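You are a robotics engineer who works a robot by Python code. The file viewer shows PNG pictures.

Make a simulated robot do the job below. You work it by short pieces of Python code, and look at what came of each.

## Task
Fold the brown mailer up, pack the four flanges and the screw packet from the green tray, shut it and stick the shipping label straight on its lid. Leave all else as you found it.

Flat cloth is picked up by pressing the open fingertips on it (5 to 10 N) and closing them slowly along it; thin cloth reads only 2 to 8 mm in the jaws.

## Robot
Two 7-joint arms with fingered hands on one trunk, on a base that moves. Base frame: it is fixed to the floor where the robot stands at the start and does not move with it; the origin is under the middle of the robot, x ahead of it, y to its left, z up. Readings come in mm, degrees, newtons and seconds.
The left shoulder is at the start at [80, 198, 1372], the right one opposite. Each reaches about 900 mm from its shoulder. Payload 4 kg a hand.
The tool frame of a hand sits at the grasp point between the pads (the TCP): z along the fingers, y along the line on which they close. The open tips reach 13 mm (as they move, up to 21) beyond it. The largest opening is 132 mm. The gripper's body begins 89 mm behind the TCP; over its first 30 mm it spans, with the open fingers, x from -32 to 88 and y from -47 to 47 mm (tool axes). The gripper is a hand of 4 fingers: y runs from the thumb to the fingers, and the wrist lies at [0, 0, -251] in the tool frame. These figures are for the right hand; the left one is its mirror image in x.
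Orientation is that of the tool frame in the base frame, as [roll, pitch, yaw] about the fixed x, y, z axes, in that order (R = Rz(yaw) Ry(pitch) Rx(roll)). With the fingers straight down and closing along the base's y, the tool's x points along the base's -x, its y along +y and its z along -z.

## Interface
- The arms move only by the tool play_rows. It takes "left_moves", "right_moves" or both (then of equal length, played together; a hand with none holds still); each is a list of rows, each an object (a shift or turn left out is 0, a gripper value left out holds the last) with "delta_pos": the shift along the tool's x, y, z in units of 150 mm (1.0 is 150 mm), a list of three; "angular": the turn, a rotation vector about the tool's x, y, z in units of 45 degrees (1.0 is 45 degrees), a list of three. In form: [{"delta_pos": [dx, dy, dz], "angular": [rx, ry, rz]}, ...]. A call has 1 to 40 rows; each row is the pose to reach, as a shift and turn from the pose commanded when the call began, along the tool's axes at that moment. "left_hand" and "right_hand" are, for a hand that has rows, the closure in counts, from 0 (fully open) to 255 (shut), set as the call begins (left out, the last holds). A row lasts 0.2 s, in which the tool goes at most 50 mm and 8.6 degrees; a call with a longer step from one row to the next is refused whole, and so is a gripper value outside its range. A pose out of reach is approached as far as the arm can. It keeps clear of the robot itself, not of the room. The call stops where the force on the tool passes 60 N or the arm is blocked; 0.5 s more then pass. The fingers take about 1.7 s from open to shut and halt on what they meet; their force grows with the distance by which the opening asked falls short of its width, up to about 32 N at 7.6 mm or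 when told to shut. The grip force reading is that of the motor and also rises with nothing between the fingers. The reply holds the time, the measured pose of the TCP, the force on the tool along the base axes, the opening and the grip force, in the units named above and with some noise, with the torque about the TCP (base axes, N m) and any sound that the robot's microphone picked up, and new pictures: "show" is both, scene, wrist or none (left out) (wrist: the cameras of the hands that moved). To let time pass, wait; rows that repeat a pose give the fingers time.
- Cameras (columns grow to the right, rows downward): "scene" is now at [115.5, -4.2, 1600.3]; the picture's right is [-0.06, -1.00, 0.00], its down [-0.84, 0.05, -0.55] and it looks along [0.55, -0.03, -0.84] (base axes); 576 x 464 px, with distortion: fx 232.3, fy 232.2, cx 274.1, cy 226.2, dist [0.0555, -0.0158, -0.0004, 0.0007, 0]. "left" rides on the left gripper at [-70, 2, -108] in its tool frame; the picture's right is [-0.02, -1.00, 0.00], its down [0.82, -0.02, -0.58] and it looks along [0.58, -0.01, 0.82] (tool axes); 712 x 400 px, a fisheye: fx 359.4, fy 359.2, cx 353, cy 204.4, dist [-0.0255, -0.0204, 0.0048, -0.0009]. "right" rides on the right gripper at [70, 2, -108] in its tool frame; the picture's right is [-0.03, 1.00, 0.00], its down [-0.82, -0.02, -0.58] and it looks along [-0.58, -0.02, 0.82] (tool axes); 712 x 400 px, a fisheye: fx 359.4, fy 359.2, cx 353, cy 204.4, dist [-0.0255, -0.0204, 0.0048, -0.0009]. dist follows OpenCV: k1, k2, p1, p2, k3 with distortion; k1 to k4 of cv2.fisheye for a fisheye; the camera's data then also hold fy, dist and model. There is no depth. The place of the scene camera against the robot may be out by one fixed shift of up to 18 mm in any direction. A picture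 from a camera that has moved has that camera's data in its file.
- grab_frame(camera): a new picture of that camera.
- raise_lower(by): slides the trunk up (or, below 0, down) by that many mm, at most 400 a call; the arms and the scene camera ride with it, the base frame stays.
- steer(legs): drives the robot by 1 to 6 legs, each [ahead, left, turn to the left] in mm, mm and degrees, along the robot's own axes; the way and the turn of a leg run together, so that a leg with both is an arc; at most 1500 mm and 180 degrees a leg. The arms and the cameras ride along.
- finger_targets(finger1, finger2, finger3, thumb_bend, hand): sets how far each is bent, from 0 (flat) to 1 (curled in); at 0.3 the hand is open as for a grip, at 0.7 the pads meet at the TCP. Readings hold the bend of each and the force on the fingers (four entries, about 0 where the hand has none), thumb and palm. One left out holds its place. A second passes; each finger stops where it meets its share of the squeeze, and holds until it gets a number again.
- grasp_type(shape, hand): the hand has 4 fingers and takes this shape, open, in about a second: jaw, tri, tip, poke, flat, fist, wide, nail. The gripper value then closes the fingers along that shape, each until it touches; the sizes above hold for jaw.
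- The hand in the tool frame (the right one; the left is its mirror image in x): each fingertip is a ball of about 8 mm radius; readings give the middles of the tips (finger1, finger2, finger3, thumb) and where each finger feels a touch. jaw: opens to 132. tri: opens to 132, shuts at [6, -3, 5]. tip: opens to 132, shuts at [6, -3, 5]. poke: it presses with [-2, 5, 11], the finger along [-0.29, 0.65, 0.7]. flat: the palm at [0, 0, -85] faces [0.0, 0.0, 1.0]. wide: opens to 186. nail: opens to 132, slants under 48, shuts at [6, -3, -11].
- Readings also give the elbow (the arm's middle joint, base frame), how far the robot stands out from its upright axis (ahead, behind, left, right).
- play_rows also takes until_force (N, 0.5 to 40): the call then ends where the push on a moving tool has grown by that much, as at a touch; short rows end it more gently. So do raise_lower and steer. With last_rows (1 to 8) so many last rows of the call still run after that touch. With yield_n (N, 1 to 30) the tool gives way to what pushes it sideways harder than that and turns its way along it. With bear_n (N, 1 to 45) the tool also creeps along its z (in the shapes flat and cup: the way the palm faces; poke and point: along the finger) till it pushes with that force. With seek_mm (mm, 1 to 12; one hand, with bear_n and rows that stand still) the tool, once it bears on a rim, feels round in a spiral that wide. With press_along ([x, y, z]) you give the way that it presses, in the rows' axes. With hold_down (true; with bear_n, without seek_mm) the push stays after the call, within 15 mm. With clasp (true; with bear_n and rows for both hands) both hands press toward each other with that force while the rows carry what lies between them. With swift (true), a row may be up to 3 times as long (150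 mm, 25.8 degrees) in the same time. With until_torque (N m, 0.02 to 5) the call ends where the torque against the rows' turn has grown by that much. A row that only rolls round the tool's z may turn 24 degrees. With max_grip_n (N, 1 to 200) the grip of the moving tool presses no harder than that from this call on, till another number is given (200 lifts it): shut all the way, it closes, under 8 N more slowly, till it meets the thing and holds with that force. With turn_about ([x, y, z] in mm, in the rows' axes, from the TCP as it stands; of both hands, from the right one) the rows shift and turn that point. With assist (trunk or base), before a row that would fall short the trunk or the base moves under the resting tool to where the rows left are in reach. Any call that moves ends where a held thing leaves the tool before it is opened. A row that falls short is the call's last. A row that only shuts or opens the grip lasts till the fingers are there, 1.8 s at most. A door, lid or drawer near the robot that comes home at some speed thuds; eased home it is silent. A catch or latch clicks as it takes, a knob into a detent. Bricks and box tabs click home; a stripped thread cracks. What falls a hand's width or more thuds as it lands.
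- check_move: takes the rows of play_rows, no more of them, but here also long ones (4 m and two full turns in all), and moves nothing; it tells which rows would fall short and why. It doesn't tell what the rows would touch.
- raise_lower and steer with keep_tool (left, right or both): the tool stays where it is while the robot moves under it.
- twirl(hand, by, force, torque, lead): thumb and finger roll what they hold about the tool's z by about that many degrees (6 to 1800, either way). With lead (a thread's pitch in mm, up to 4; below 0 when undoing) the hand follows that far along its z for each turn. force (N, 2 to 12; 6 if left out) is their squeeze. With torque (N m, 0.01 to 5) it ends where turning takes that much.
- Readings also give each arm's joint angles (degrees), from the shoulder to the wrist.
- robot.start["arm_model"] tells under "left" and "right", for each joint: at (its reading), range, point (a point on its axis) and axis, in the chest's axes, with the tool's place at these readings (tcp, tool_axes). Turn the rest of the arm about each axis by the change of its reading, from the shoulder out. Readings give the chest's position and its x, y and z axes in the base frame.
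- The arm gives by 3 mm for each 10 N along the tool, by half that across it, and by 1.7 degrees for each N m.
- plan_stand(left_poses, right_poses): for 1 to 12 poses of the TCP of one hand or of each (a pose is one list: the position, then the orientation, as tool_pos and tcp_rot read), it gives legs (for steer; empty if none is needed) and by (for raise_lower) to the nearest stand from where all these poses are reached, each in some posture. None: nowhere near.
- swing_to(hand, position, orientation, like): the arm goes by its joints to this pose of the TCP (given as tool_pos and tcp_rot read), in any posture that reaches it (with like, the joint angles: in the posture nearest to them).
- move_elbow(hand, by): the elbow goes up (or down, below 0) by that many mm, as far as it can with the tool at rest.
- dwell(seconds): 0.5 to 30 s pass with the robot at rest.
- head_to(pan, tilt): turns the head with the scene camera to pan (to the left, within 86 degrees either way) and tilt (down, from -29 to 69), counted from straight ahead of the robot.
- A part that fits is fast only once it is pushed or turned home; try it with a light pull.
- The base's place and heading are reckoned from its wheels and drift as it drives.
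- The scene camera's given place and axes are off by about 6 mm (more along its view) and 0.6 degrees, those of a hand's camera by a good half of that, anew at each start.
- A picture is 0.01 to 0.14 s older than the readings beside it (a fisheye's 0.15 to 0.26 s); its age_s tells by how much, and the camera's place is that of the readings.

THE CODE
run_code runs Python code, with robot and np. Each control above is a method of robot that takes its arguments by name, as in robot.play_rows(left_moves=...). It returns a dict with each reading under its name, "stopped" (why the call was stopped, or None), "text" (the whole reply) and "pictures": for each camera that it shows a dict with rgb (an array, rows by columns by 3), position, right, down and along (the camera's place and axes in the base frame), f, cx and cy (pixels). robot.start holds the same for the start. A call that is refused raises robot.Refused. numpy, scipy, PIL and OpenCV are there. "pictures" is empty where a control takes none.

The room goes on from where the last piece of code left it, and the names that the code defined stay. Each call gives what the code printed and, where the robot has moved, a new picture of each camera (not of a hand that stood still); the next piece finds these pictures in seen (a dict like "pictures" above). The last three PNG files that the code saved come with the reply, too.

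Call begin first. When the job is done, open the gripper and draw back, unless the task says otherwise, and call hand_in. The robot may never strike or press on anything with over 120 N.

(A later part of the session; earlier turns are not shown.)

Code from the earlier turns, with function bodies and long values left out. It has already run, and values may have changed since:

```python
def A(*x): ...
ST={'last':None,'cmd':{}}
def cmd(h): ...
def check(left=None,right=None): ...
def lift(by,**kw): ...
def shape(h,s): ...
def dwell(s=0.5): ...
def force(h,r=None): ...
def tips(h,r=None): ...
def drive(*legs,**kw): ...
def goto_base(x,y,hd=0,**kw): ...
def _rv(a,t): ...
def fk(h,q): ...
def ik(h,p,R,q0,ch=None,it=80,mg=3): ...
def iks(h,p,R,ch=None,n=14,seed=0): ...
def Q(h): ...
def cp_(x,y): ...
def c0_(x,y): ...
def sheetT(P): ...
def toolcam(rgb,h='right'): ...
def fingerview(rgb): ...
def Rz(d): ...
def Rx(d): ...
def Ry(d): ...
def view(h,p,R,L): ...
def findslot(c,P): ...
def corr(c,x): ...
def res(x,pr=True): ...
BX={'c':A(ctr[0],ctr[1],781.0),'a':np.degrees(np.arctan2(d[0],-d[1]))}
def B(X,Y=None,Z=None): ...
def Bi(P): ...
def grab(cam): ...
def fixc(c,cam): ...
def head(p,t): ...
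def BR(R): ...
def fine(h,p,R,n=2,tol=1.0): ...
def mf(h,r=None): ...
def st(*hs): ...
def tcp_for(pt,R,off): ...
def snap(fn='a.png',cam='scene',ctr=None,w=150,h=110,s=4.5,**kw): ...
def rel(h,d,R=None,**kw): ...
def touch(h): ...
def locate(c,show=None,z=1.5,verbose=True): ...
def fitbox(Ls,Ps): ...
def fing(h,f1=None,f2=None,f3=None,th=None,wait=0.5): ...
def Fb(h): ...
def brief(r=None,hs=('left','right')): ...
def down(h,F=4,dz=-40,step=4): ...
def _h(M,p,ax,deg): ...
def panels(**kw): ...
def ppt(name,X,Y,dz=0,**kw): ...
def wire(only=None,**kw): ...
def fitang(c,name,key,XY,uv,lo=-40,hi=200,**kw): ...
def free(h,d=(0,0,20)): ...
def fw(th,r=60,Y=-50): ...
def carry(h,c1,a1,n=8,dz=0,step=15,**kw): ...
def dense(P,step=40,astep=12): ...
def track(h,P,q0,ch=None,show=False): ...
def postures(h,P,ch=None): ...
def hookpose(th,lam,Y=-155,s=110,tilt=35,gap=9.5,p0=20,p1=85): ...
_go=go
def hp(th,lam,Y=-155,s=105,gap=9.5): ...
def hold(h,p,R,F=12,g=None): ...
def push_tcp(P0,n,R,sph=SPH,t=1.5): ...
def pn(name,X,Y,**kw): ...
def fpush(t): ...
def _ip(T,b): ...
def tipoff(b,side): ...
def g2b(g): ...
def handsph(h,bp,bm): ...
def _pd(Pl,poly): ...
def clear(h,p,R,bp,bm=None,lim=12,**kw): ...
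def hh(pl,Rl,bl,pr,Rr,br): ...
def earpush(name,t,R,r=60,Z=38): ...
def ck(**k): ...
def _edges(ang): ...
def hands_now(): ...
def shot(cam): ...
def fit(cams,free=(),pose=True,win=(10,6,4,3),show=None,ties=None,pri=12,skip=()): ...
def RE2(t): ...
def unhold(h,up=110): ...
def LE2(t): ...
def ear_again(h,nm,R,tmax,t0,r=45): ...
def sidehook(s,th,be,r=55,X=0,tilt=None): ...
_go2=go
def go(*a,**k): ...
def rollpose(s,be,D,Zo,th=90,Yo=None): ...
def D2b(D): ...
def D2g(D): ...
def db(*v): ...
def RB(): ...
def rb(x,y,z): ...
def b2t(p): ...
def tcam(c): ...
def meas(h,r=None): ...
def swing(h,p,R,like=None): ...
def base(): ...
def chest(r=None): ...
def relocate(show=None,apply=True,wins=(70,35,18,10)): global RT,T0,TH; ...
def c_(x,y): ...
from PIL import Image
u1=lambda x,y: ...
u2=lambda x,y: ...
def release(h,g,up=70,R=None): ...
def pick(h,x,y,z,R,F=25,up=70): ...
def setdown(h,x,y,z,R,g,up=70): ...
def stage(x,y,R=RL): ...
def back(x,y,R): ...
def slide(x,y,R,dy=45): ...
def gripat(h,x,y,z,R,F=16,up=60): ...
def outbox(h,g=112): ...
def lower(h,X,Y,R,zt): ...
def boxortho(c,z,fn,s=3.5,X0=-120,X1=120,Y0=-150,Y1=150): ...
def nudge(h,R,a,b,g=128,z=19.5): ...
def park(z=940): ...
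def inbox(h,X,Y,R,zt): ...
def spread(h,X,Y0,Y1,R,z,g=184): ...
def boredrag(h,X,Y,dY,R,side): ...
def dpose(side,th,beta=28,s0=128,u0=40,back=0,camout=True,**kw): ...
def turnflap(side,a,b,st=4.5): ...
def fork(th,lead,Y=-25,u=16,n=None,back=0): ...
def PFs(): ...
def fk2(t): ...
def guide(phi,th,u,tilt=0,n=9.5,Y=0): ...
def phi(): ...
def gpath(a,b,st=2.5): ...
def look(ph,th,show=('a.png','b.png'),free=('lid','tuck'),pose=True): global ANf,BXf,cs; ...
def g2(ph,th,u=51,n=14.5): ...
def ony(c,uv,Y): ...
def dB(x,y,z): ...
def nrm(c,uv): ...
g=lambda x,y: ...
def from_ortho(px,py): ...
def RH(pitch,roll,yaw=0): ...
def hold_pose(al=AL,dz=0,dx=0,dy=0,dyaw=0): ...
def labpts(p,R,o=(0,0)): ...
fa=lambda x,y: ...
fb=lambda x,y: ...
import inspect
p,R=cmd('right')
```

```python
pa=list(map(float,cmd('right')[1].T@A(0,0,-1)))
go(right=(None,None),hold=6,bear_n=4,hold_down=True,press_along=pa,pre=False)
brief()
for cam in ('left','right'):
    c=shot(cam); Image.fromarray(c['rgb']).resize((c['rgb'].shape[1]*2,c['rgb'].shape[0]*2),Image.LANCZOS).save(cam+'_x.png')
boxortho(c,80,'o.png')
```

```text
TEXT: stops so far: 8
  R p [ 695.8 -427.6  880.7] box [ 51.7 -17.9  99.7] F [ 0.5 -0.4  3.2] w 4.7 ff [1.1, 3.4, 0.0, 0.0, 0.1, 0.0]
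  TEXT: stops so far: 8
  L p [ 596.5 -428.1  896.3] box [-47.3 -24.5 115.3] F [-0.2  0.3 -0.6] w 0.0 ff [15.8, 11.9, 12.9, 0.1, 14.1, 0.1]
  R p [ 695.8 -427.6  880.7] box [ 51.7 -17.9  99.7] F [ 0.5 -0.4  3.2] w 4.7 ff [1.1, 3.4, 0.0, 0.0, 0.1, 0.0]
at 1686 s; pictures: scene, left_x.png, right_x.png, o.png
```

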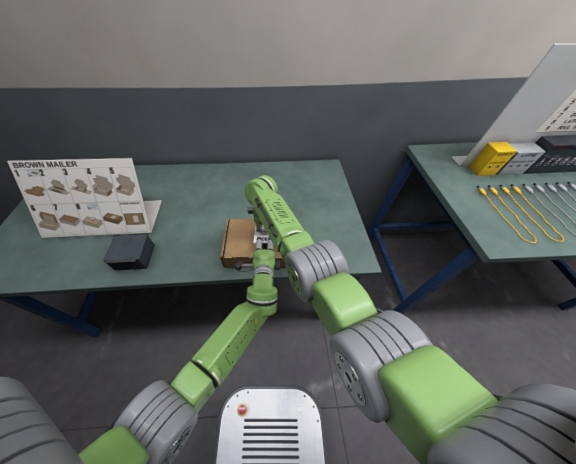

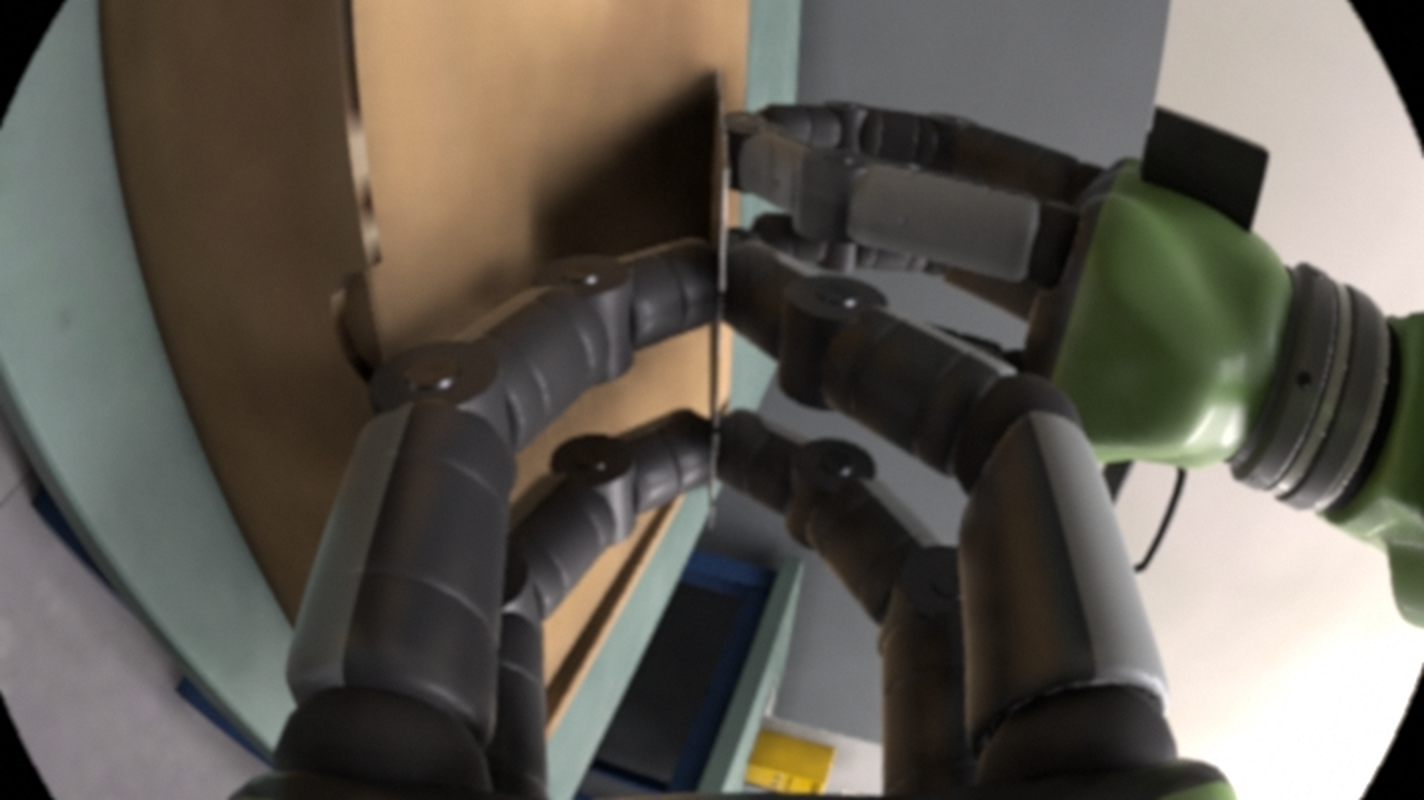

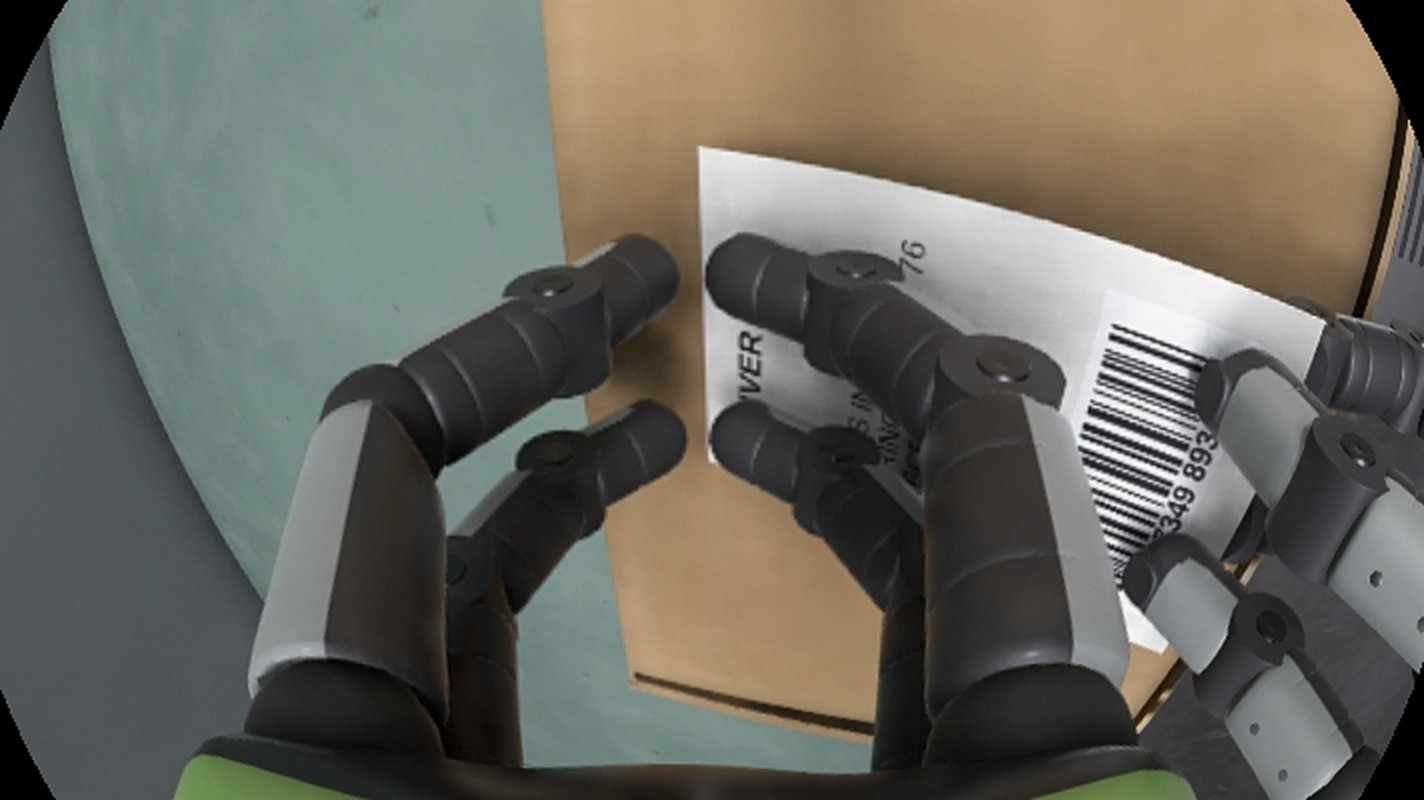

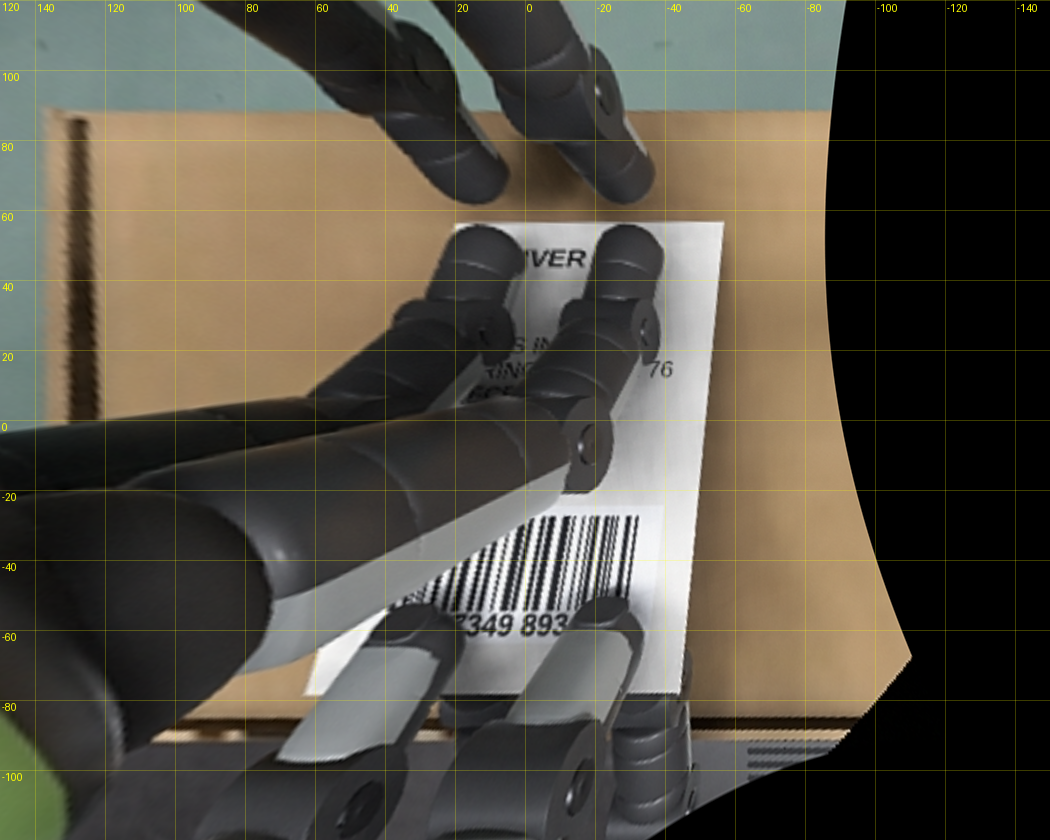

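```python
go(left=(None,None),hold=5,lg=238,pre=False)
brief()
print(ST['last']['left_fingertips'])
for cam in ('left','right'):
    c=shot(cam); Image.fromarray(c['rgb']).resize((c['rgb'].shape[1]*2,c['rgb'].shape[0]*2),Image.LANCZOS).save(cam+'_x.png')
boxortho(c,80,'o.png')
```

```text
TEXT: stops so far: 8
  L p [ 596.6 -428.2  896.3] box [-47.2 -24.6 115.3] F [-0.5 -0.1 -0.7] w 8.6 ff [0.2, 0.4, 0.0, 0.0, 0.0, 0.0]
  TEXT: stops so far: 8
  L p [ 596.6 -428.2  896.3] box [-47.2 -24.6 115.3] F [-0.5 -0.1 -0.7] w 8.6 ff [0.2, 0.4, 0.0, 0.0, 0.0, 0.0]
  R p [ 694.7 -429.1  880.7] box [ 50.7 -19.4  99.7] F [ 1.3 -0.1  3.9] w 4.5 ff [1.2, 3.0, 0.1, 0.0, 0.1, 0.0]
[[-18.5, 11.9, 5.4], [17.9, 10.7, 4.4], [17.8, -9.8, 5.5], [-19.3, -9.8, 3.9]]
at 1688 s; pictures: scene, left, left_x.png, right_x.png, o.png
```

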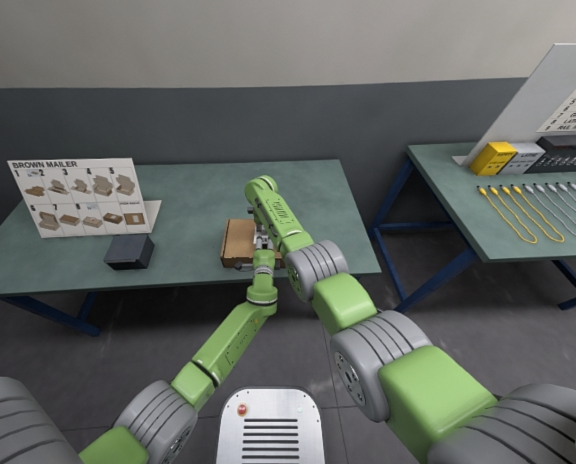

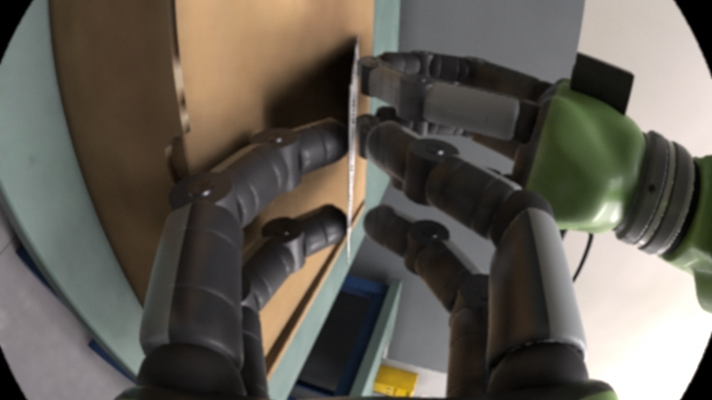

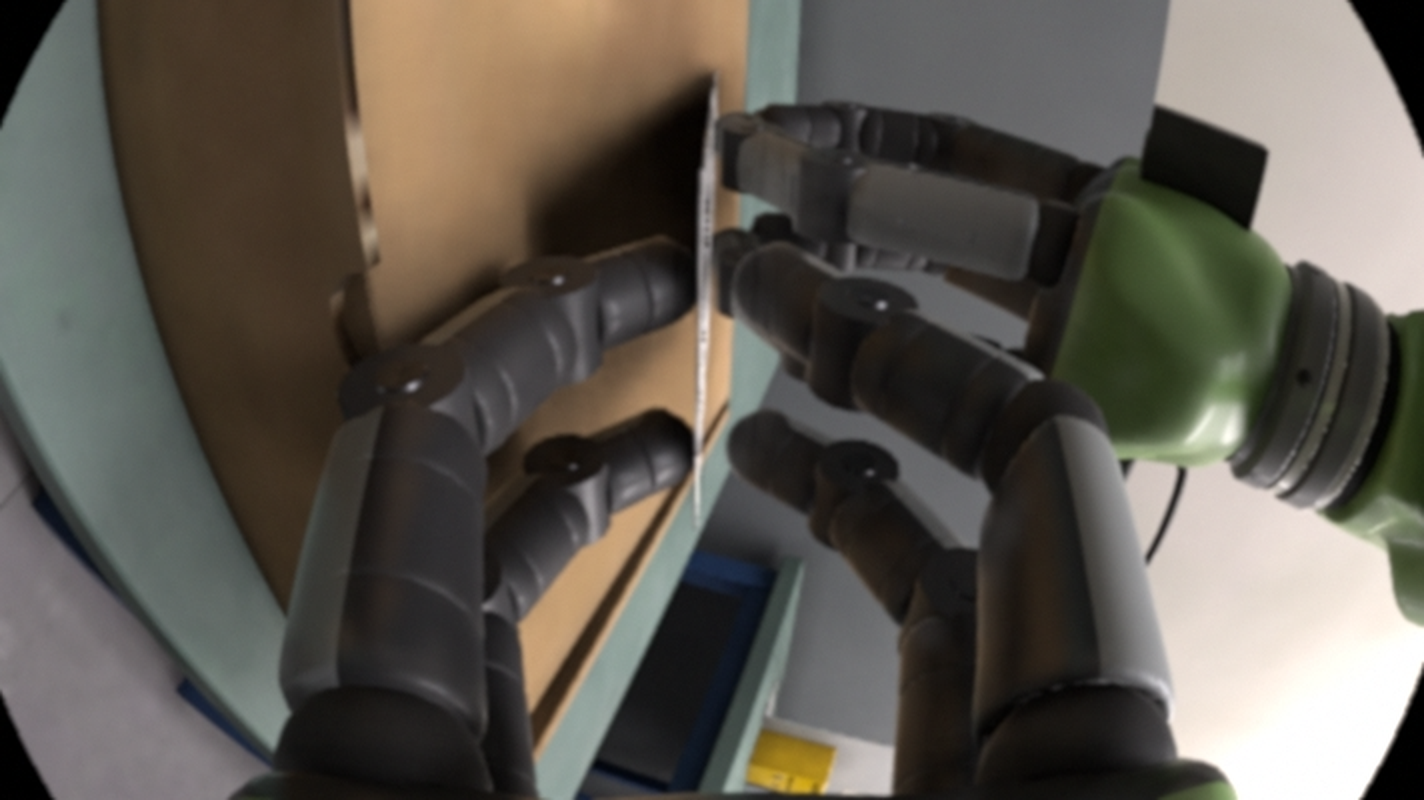

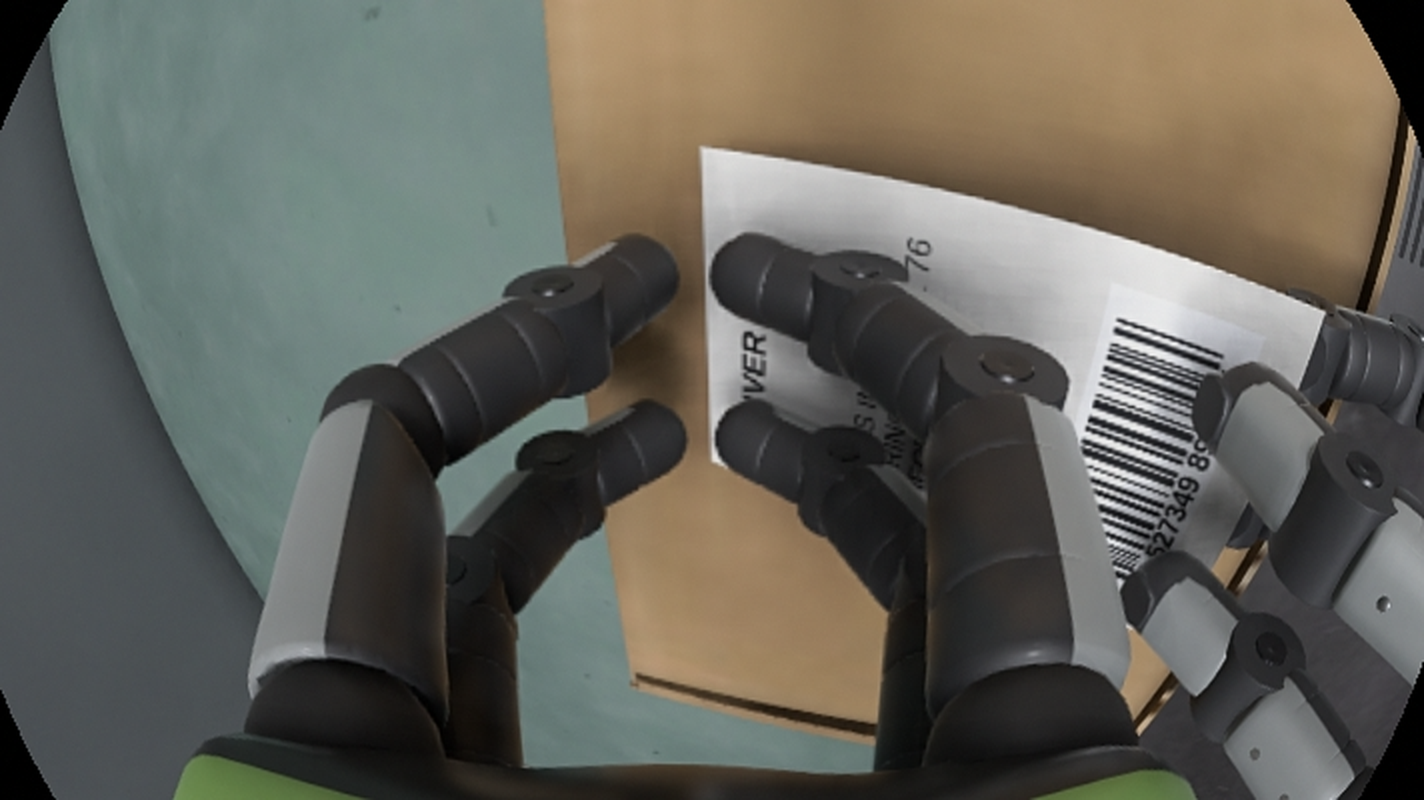

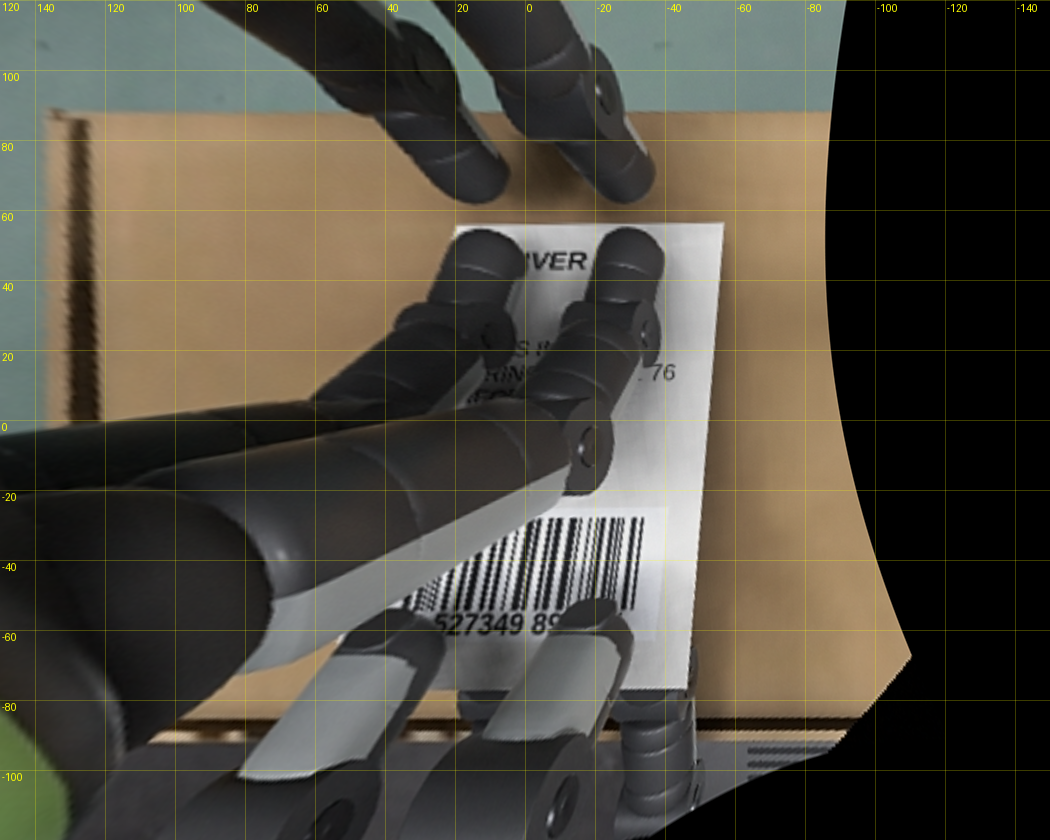

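```python
p,R=cmd('left')
go(left=(p+dB(-16,0,0.5),R),step=2,pre=True)
brief()
for cam in ('left','right'):
    c=shot(cam); Image.fromarray(c['rgb']).resize((c['rgb'].shape[1]*2,c['rgb'].shape[0]*2),Image.LANCZOS).save(cam+'_x.png')
boxortho(c,80,'o.png')
```

```text
TEXT: stops so far: 8
  L p [ 579.7 -427.7  896.5] box [-64.1 -25.1 115.5] F [-1.4 -0.3 -0.7] w 7.7 ff [0.6, 0.0, 0.0, 0.0, 0.1, 0.1]
  TEXT: stops so far: 8
  L p [ 579.7 -427.7  896.5] box [-64.1 -25.1 115.5] F [-1.4 -0.3 -0.7] w 7.7 ff [0.6, 0.0, 0.0, 0.0, 0.1, 0.1]
  R p [ 695.6 -426.8  880.4] box [ 51.5 -17.1  99.4] F [0.9 0.1 3.1] w 4.5 ff [1.6, 1.4, 0.0, 0.0, 0.1, 0.0]
at 1690 s; pictures: scene, left, left_x.png, right_x.png, o.png
```

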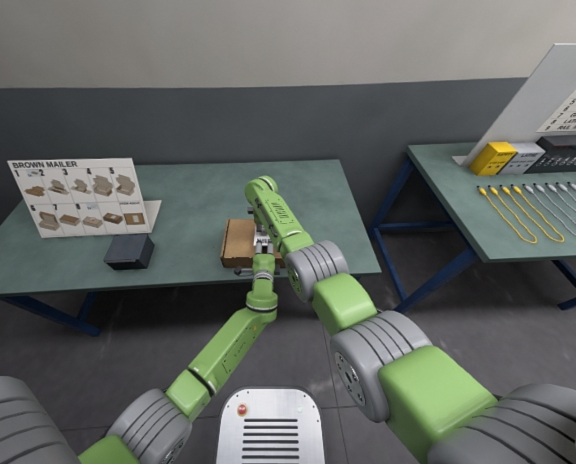

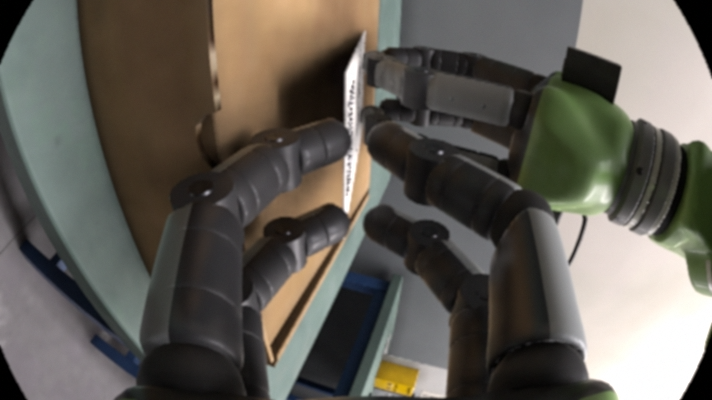

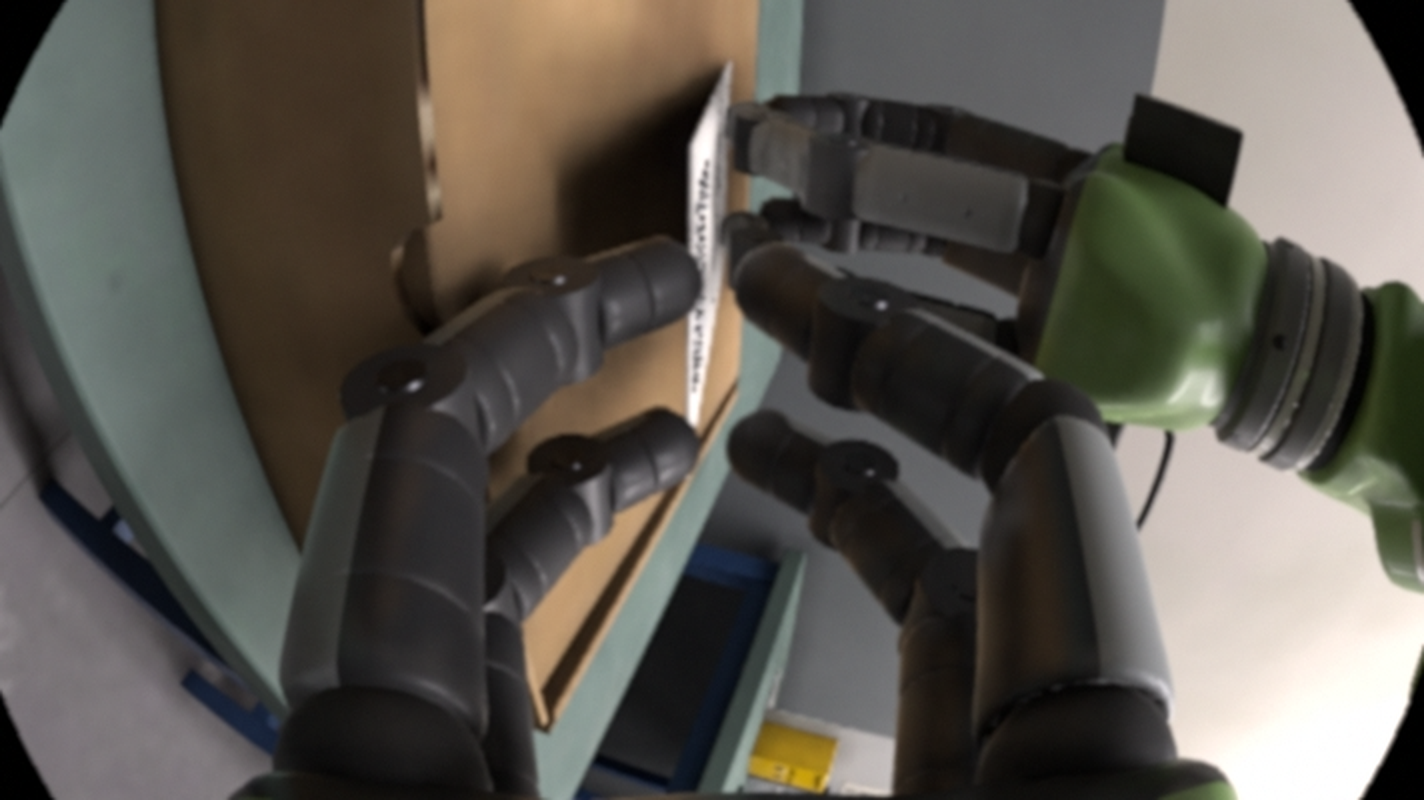

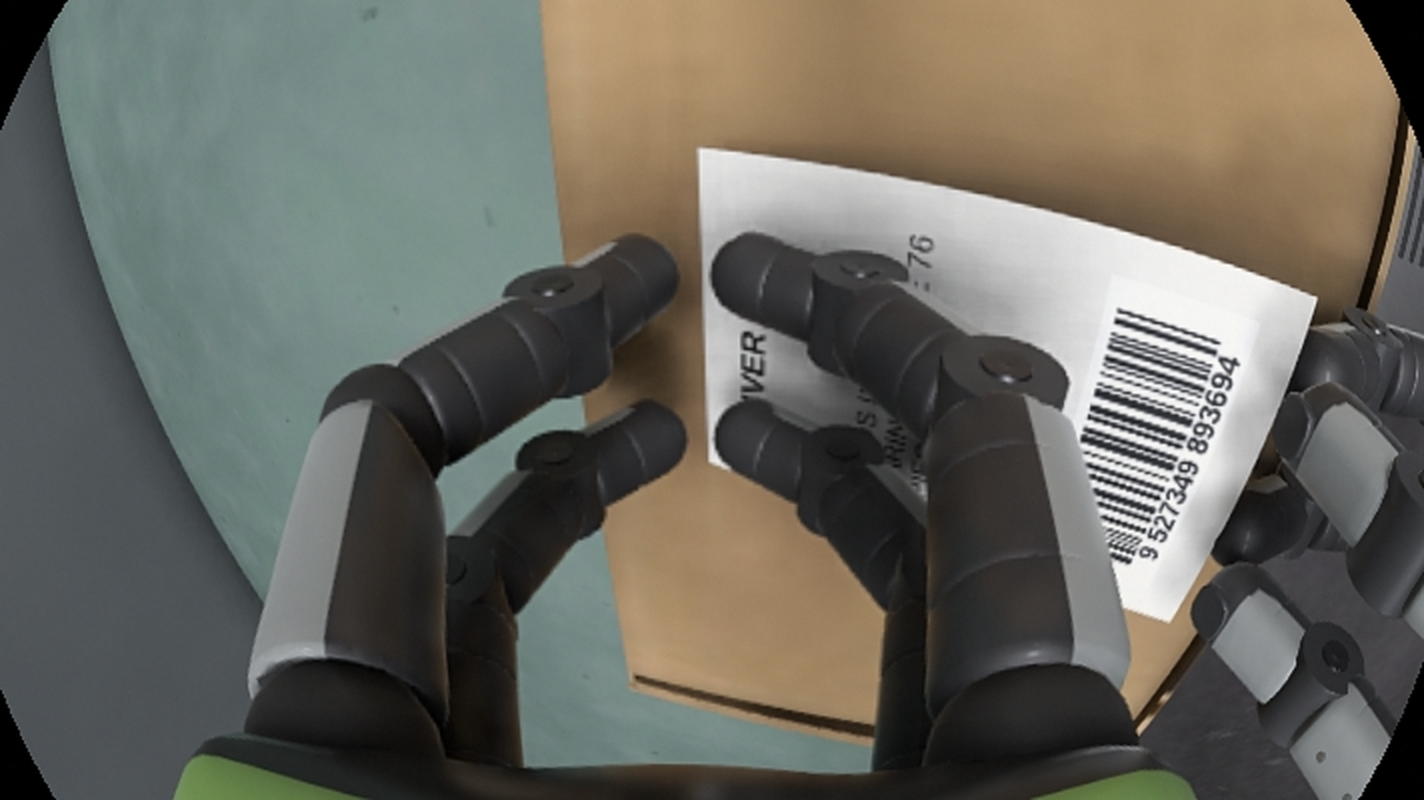

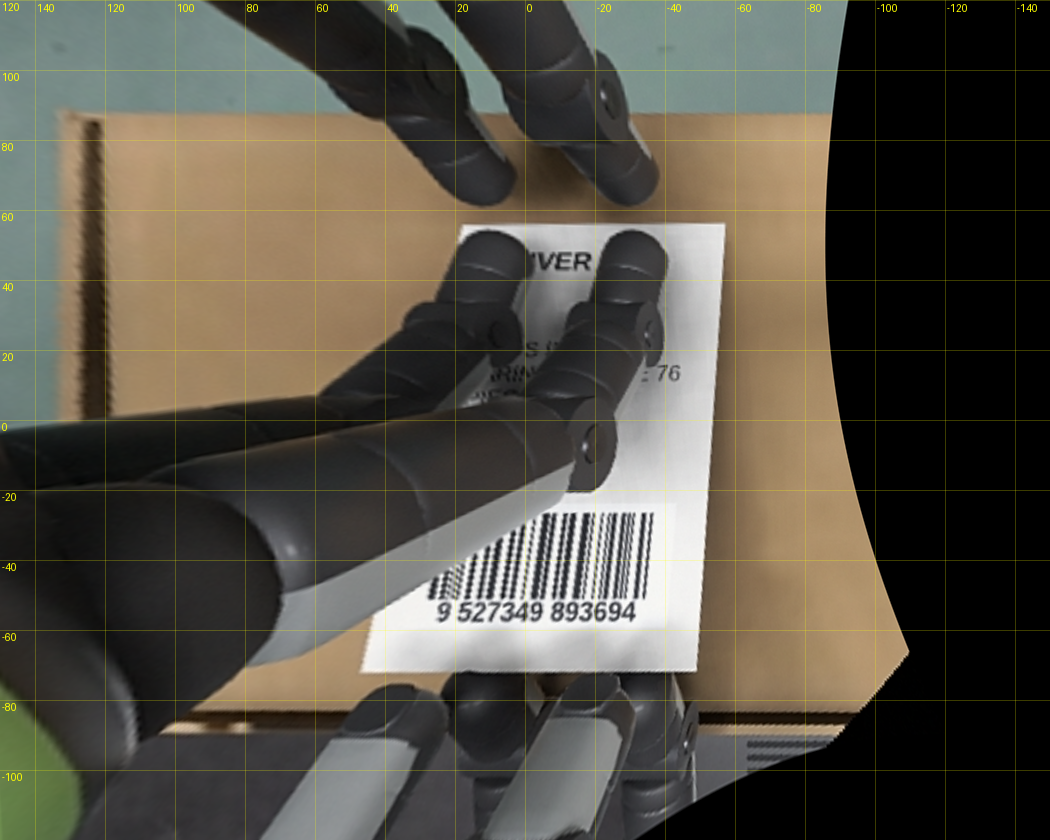

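```python
p,R=cmd('left')
go(left=(p+dB(-16,0,0.5),R),step=1.0,pre=True,hold=5)
brief()
for cam in ('left','right'):
    c=shot(cam); Image.fromarray(c['rgb']).resize((c['rgb'].shape[1]*2,c['rgb'].shape[0]*2),Image.LANCZOS).save(cam+'_x.png')
boxortho(c,80,'o.png')
print(ST['last']['left_joint angles'])
```

```text
TEXT: stops so far: 8
  L p [ 564.  -425.1  896.8] box [-79.9 -23.5 115.8] F [0.1 0.1 0.1] w 8.1 ff [0.0, 0.0, 0.1, 0.0, 0.0, 0.0]
  TEXT: stops so far: 8
  L p [ 564.  -425.1  896.8] box [-79.9 -23.5 115.8] F [0.1 0.1 0.1] w 8.1 ff [0.0, 0.0, 0.1, 0.0, 0.0, 0.0]
  R p [ 693.6 -428.3  877.1] box [ 49.6 -18.7  96.1] F [0.3 0.2 4.3] w 4.6 ff [1.5, 1.4, 0.0, 0.0, 0.0, 0.1]
[-35.7, -36.4, 64.5, 49.3, -64.9, -40.2, -84.5]
at 1695 s; pictures: scene, right, left, left_x.png, right_x.png, o.png
```

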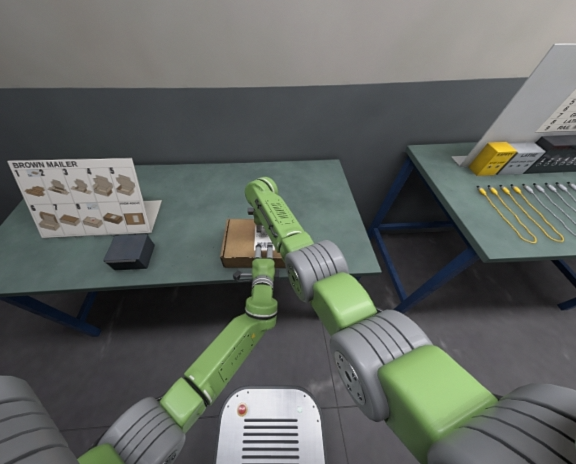

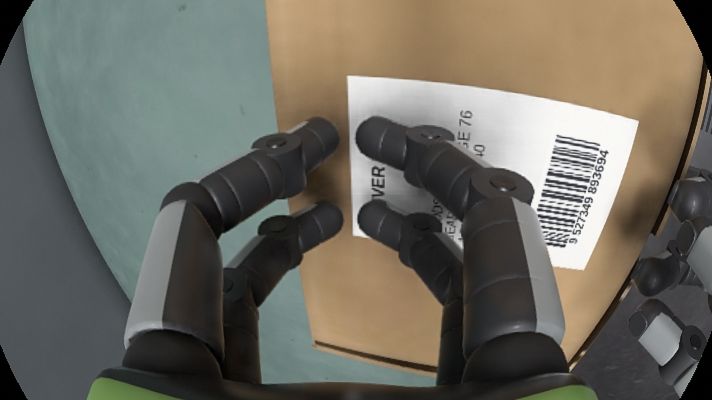

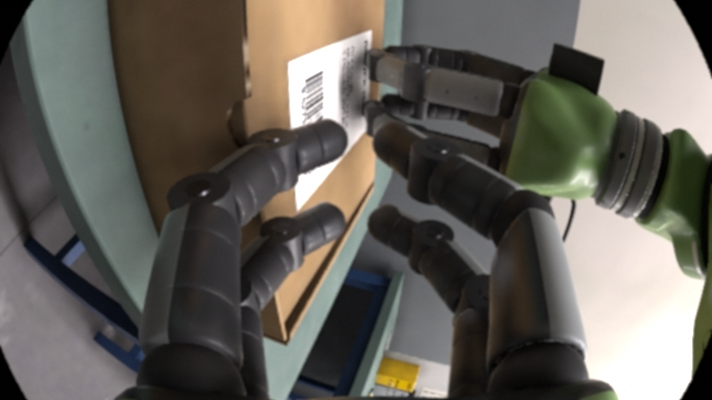

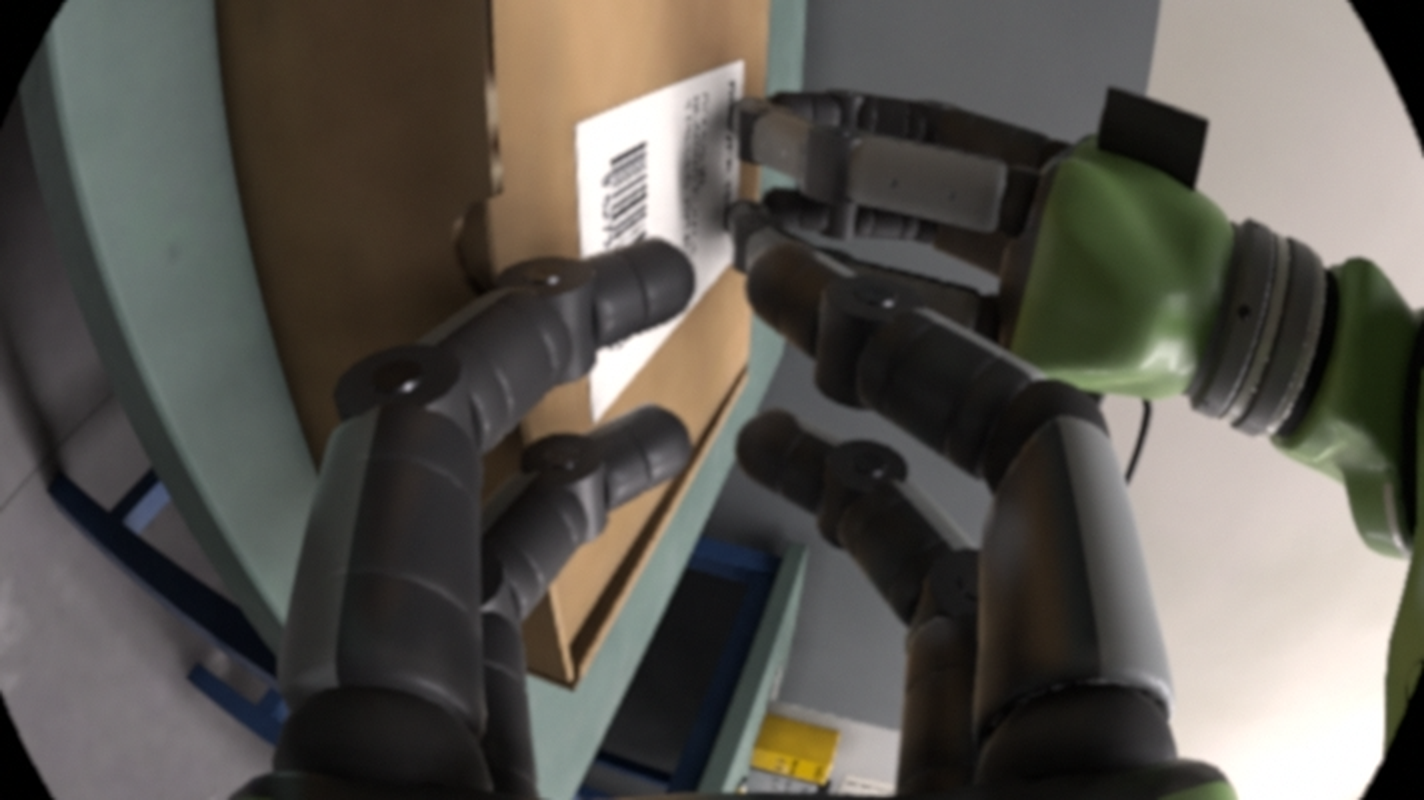

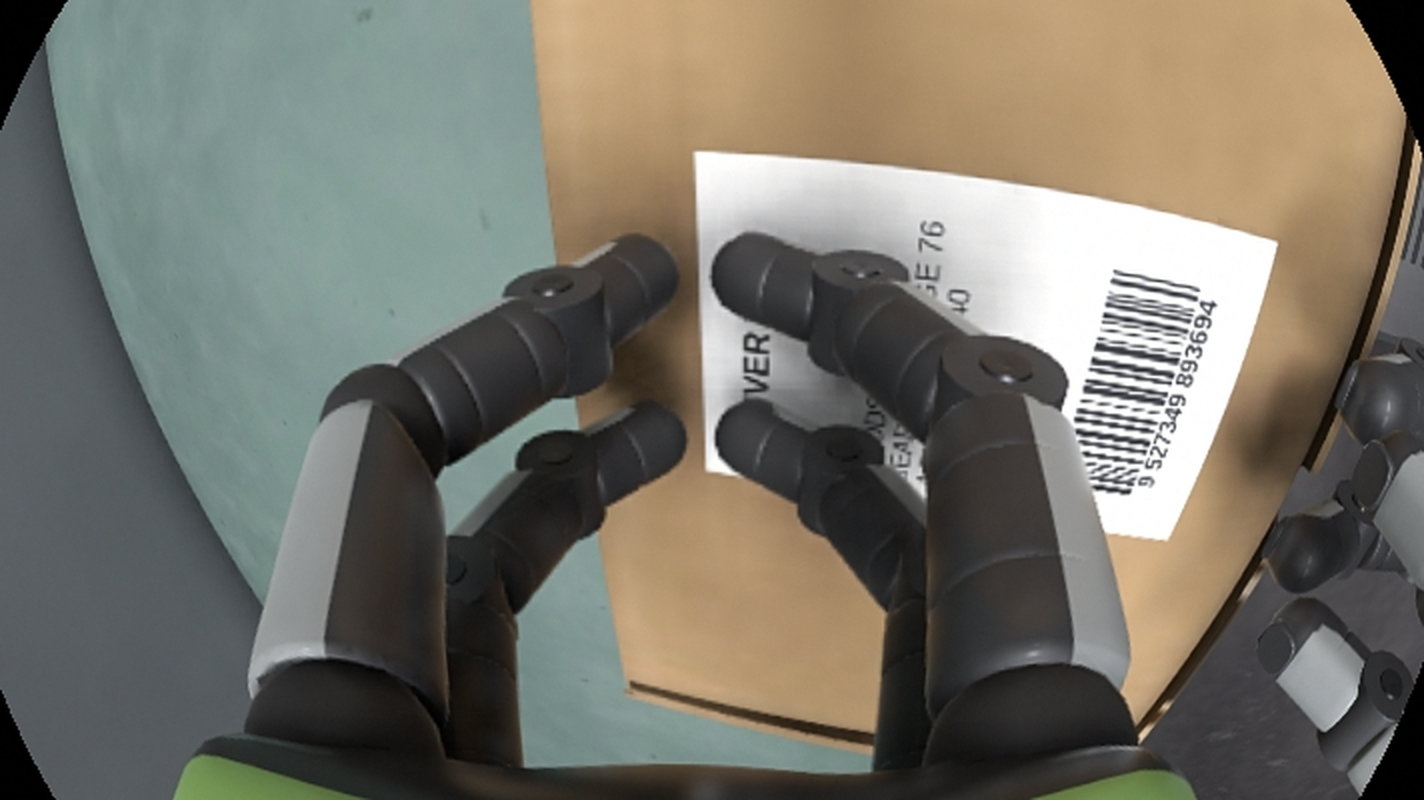

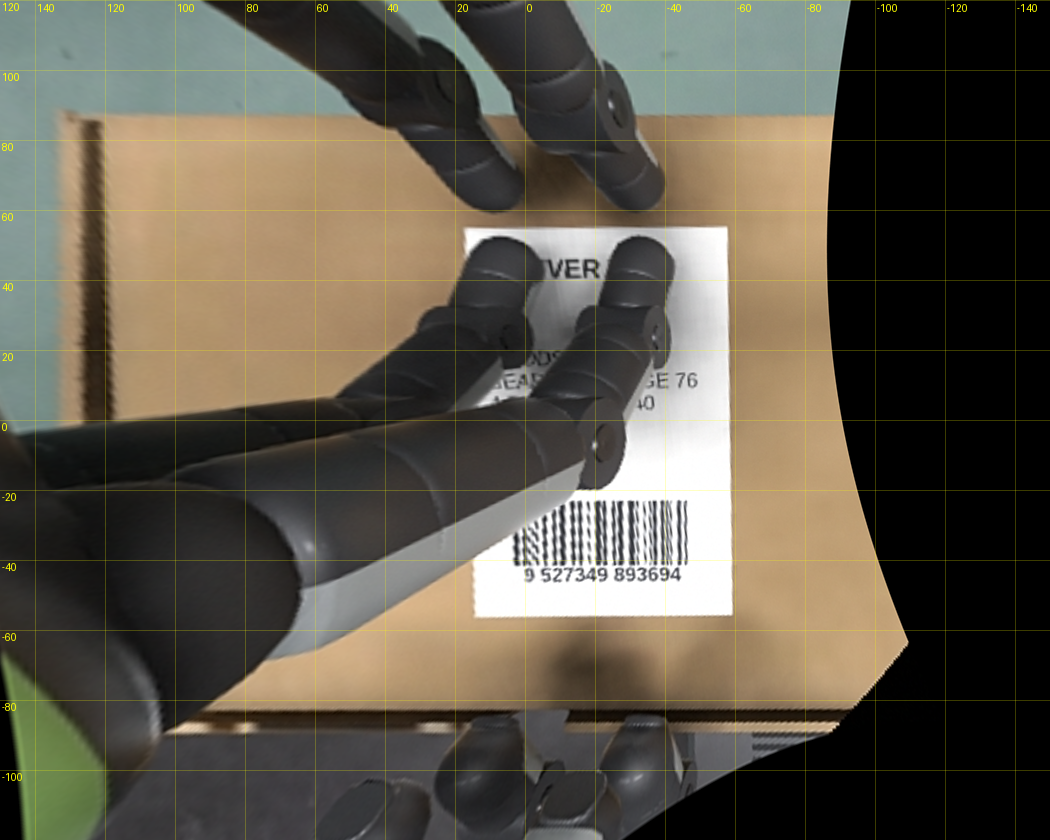

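```python
pa=list(map(float,cmd('right')[1].T@A(0,0,-1)))
go(right=(None,None),hold=8,bear_n=10,hold_down=True,press_along=pa,pre=False)
p,R=cmd('left')
path=[(p+dB(3,0,20),R),(p+dB(15,70,35),R),(p+dB(45,160,45),R),(p+dB(70,240,50),R)]
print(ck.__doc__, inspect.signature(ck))
try:
    print(ck(left=path))
except Exception as e: print(e)
```

```text
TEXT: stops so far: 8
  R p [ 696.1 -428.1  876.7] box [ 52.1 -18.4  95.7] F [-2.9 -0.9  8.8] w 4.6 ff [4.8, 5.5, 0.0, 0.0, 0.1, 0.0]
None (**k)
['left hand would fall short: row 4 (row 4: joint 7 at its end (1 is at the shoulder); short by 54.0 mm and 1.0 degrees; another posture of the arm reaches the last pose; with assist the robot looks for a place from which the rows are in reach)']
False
at 1697 s; pictures: scene
```

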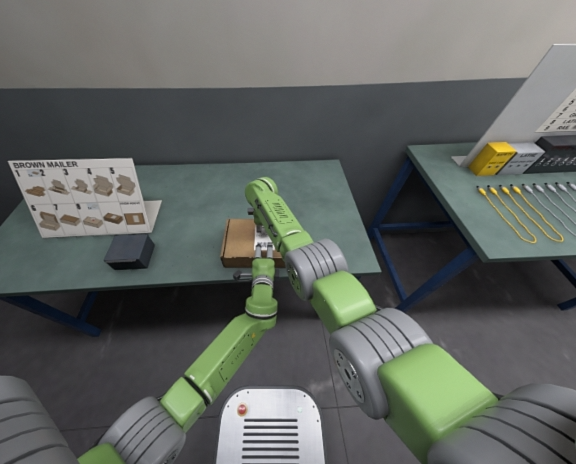

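```python
p,R=cmd('left')
cands={
 'a':[(p+dB(3,0,20),R),(p+dB(15,70,35),Rz(8)@R),(p+dB(35,150,45),Rz(16)@R),(p+dB(45,230,50),Rz(25)@R)],
 'b':[(p+dB(3,0,20),R),(p+dB(15,70,35),Rz(-8)@R),(p+dB(45,150,45),Rz(-16)@R),(p+dB(70,230,50),Rz(-20)@R)],
 'c':[(p+dB(3,0,20),R),(p+dB(15,70,35),R),(p+dB(45,160,45),R),(p+dB(70,200,50),R)],
}
for k,v in cands.items(): print(k,ck(left=v))
```

```text
['every row is in reach']
a True
["left hand would fall short: row 4 (row 4: the arm would meet the robot's body; short by 84.0 mm and 4.0 degrees; another posture of the arm reaches the last pose; with assist the robot looks for a place from which the rows are in reach)"]
b False
['left hand would fall short: row 4 (row 4: joint 7 at its end (1 is at the shoulder); short by 13.0 mm and 1.0 degrees; another posture of the arm reaches the last pose; with assist the robot looks for a place from which the rows are in reach)']
c False
at 1697 s; pictures: scene
```

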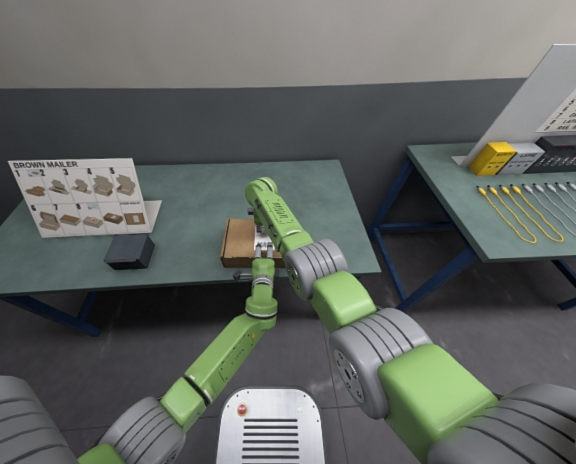

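```python
p,R=cmd('left')
path=[(p+dB(12,5,15),R),(p+dB(25,70,25),Rz(12)@R),(p+dB(35,150,30),Rz(25)@R),(p+dB(35,225,35),Rz(38)@R)]
print(ck(left=path))
for q in path:
    go(left=q,step=12,astep=4,quiet=True)
    print(Bi(meas('left')[0]),mf('left'),ST['last']['left_joint angles'], mf('right'))
```

```text
['every row is in reach']
True
[-66.2 -19.8 129.5] [ 0.3  0.3 -0.4] [-33.5, -36.3, 67.3, 48.2, -62.4, -38.3, -89.2] [-1.6 -1.5  9.2]
[-54.3  44.1 139.5] [ 0.3  0.5 -0.5] [-29.6, -35.4, 67.7, 48.5, -59.4, -47.8, -85.0] [-3.4 -1.3  9. ]
[-43.  127.  144.8] [-0.2 -0.2 -1.2] [-22.5, -32.8, 67.2, 47.5, -57.2, -54.7, -82.0] [-1.9 -1.2  9.4]
[-44.  201.6 149.5] [-0.8 -0.1  0.2] [-16.4, -28.9, 65.8, 45.7, -55.1, -62.9, -77.7] [-2.2 -1.2 10.9]
at 1704 s; pictures: scene, left
```

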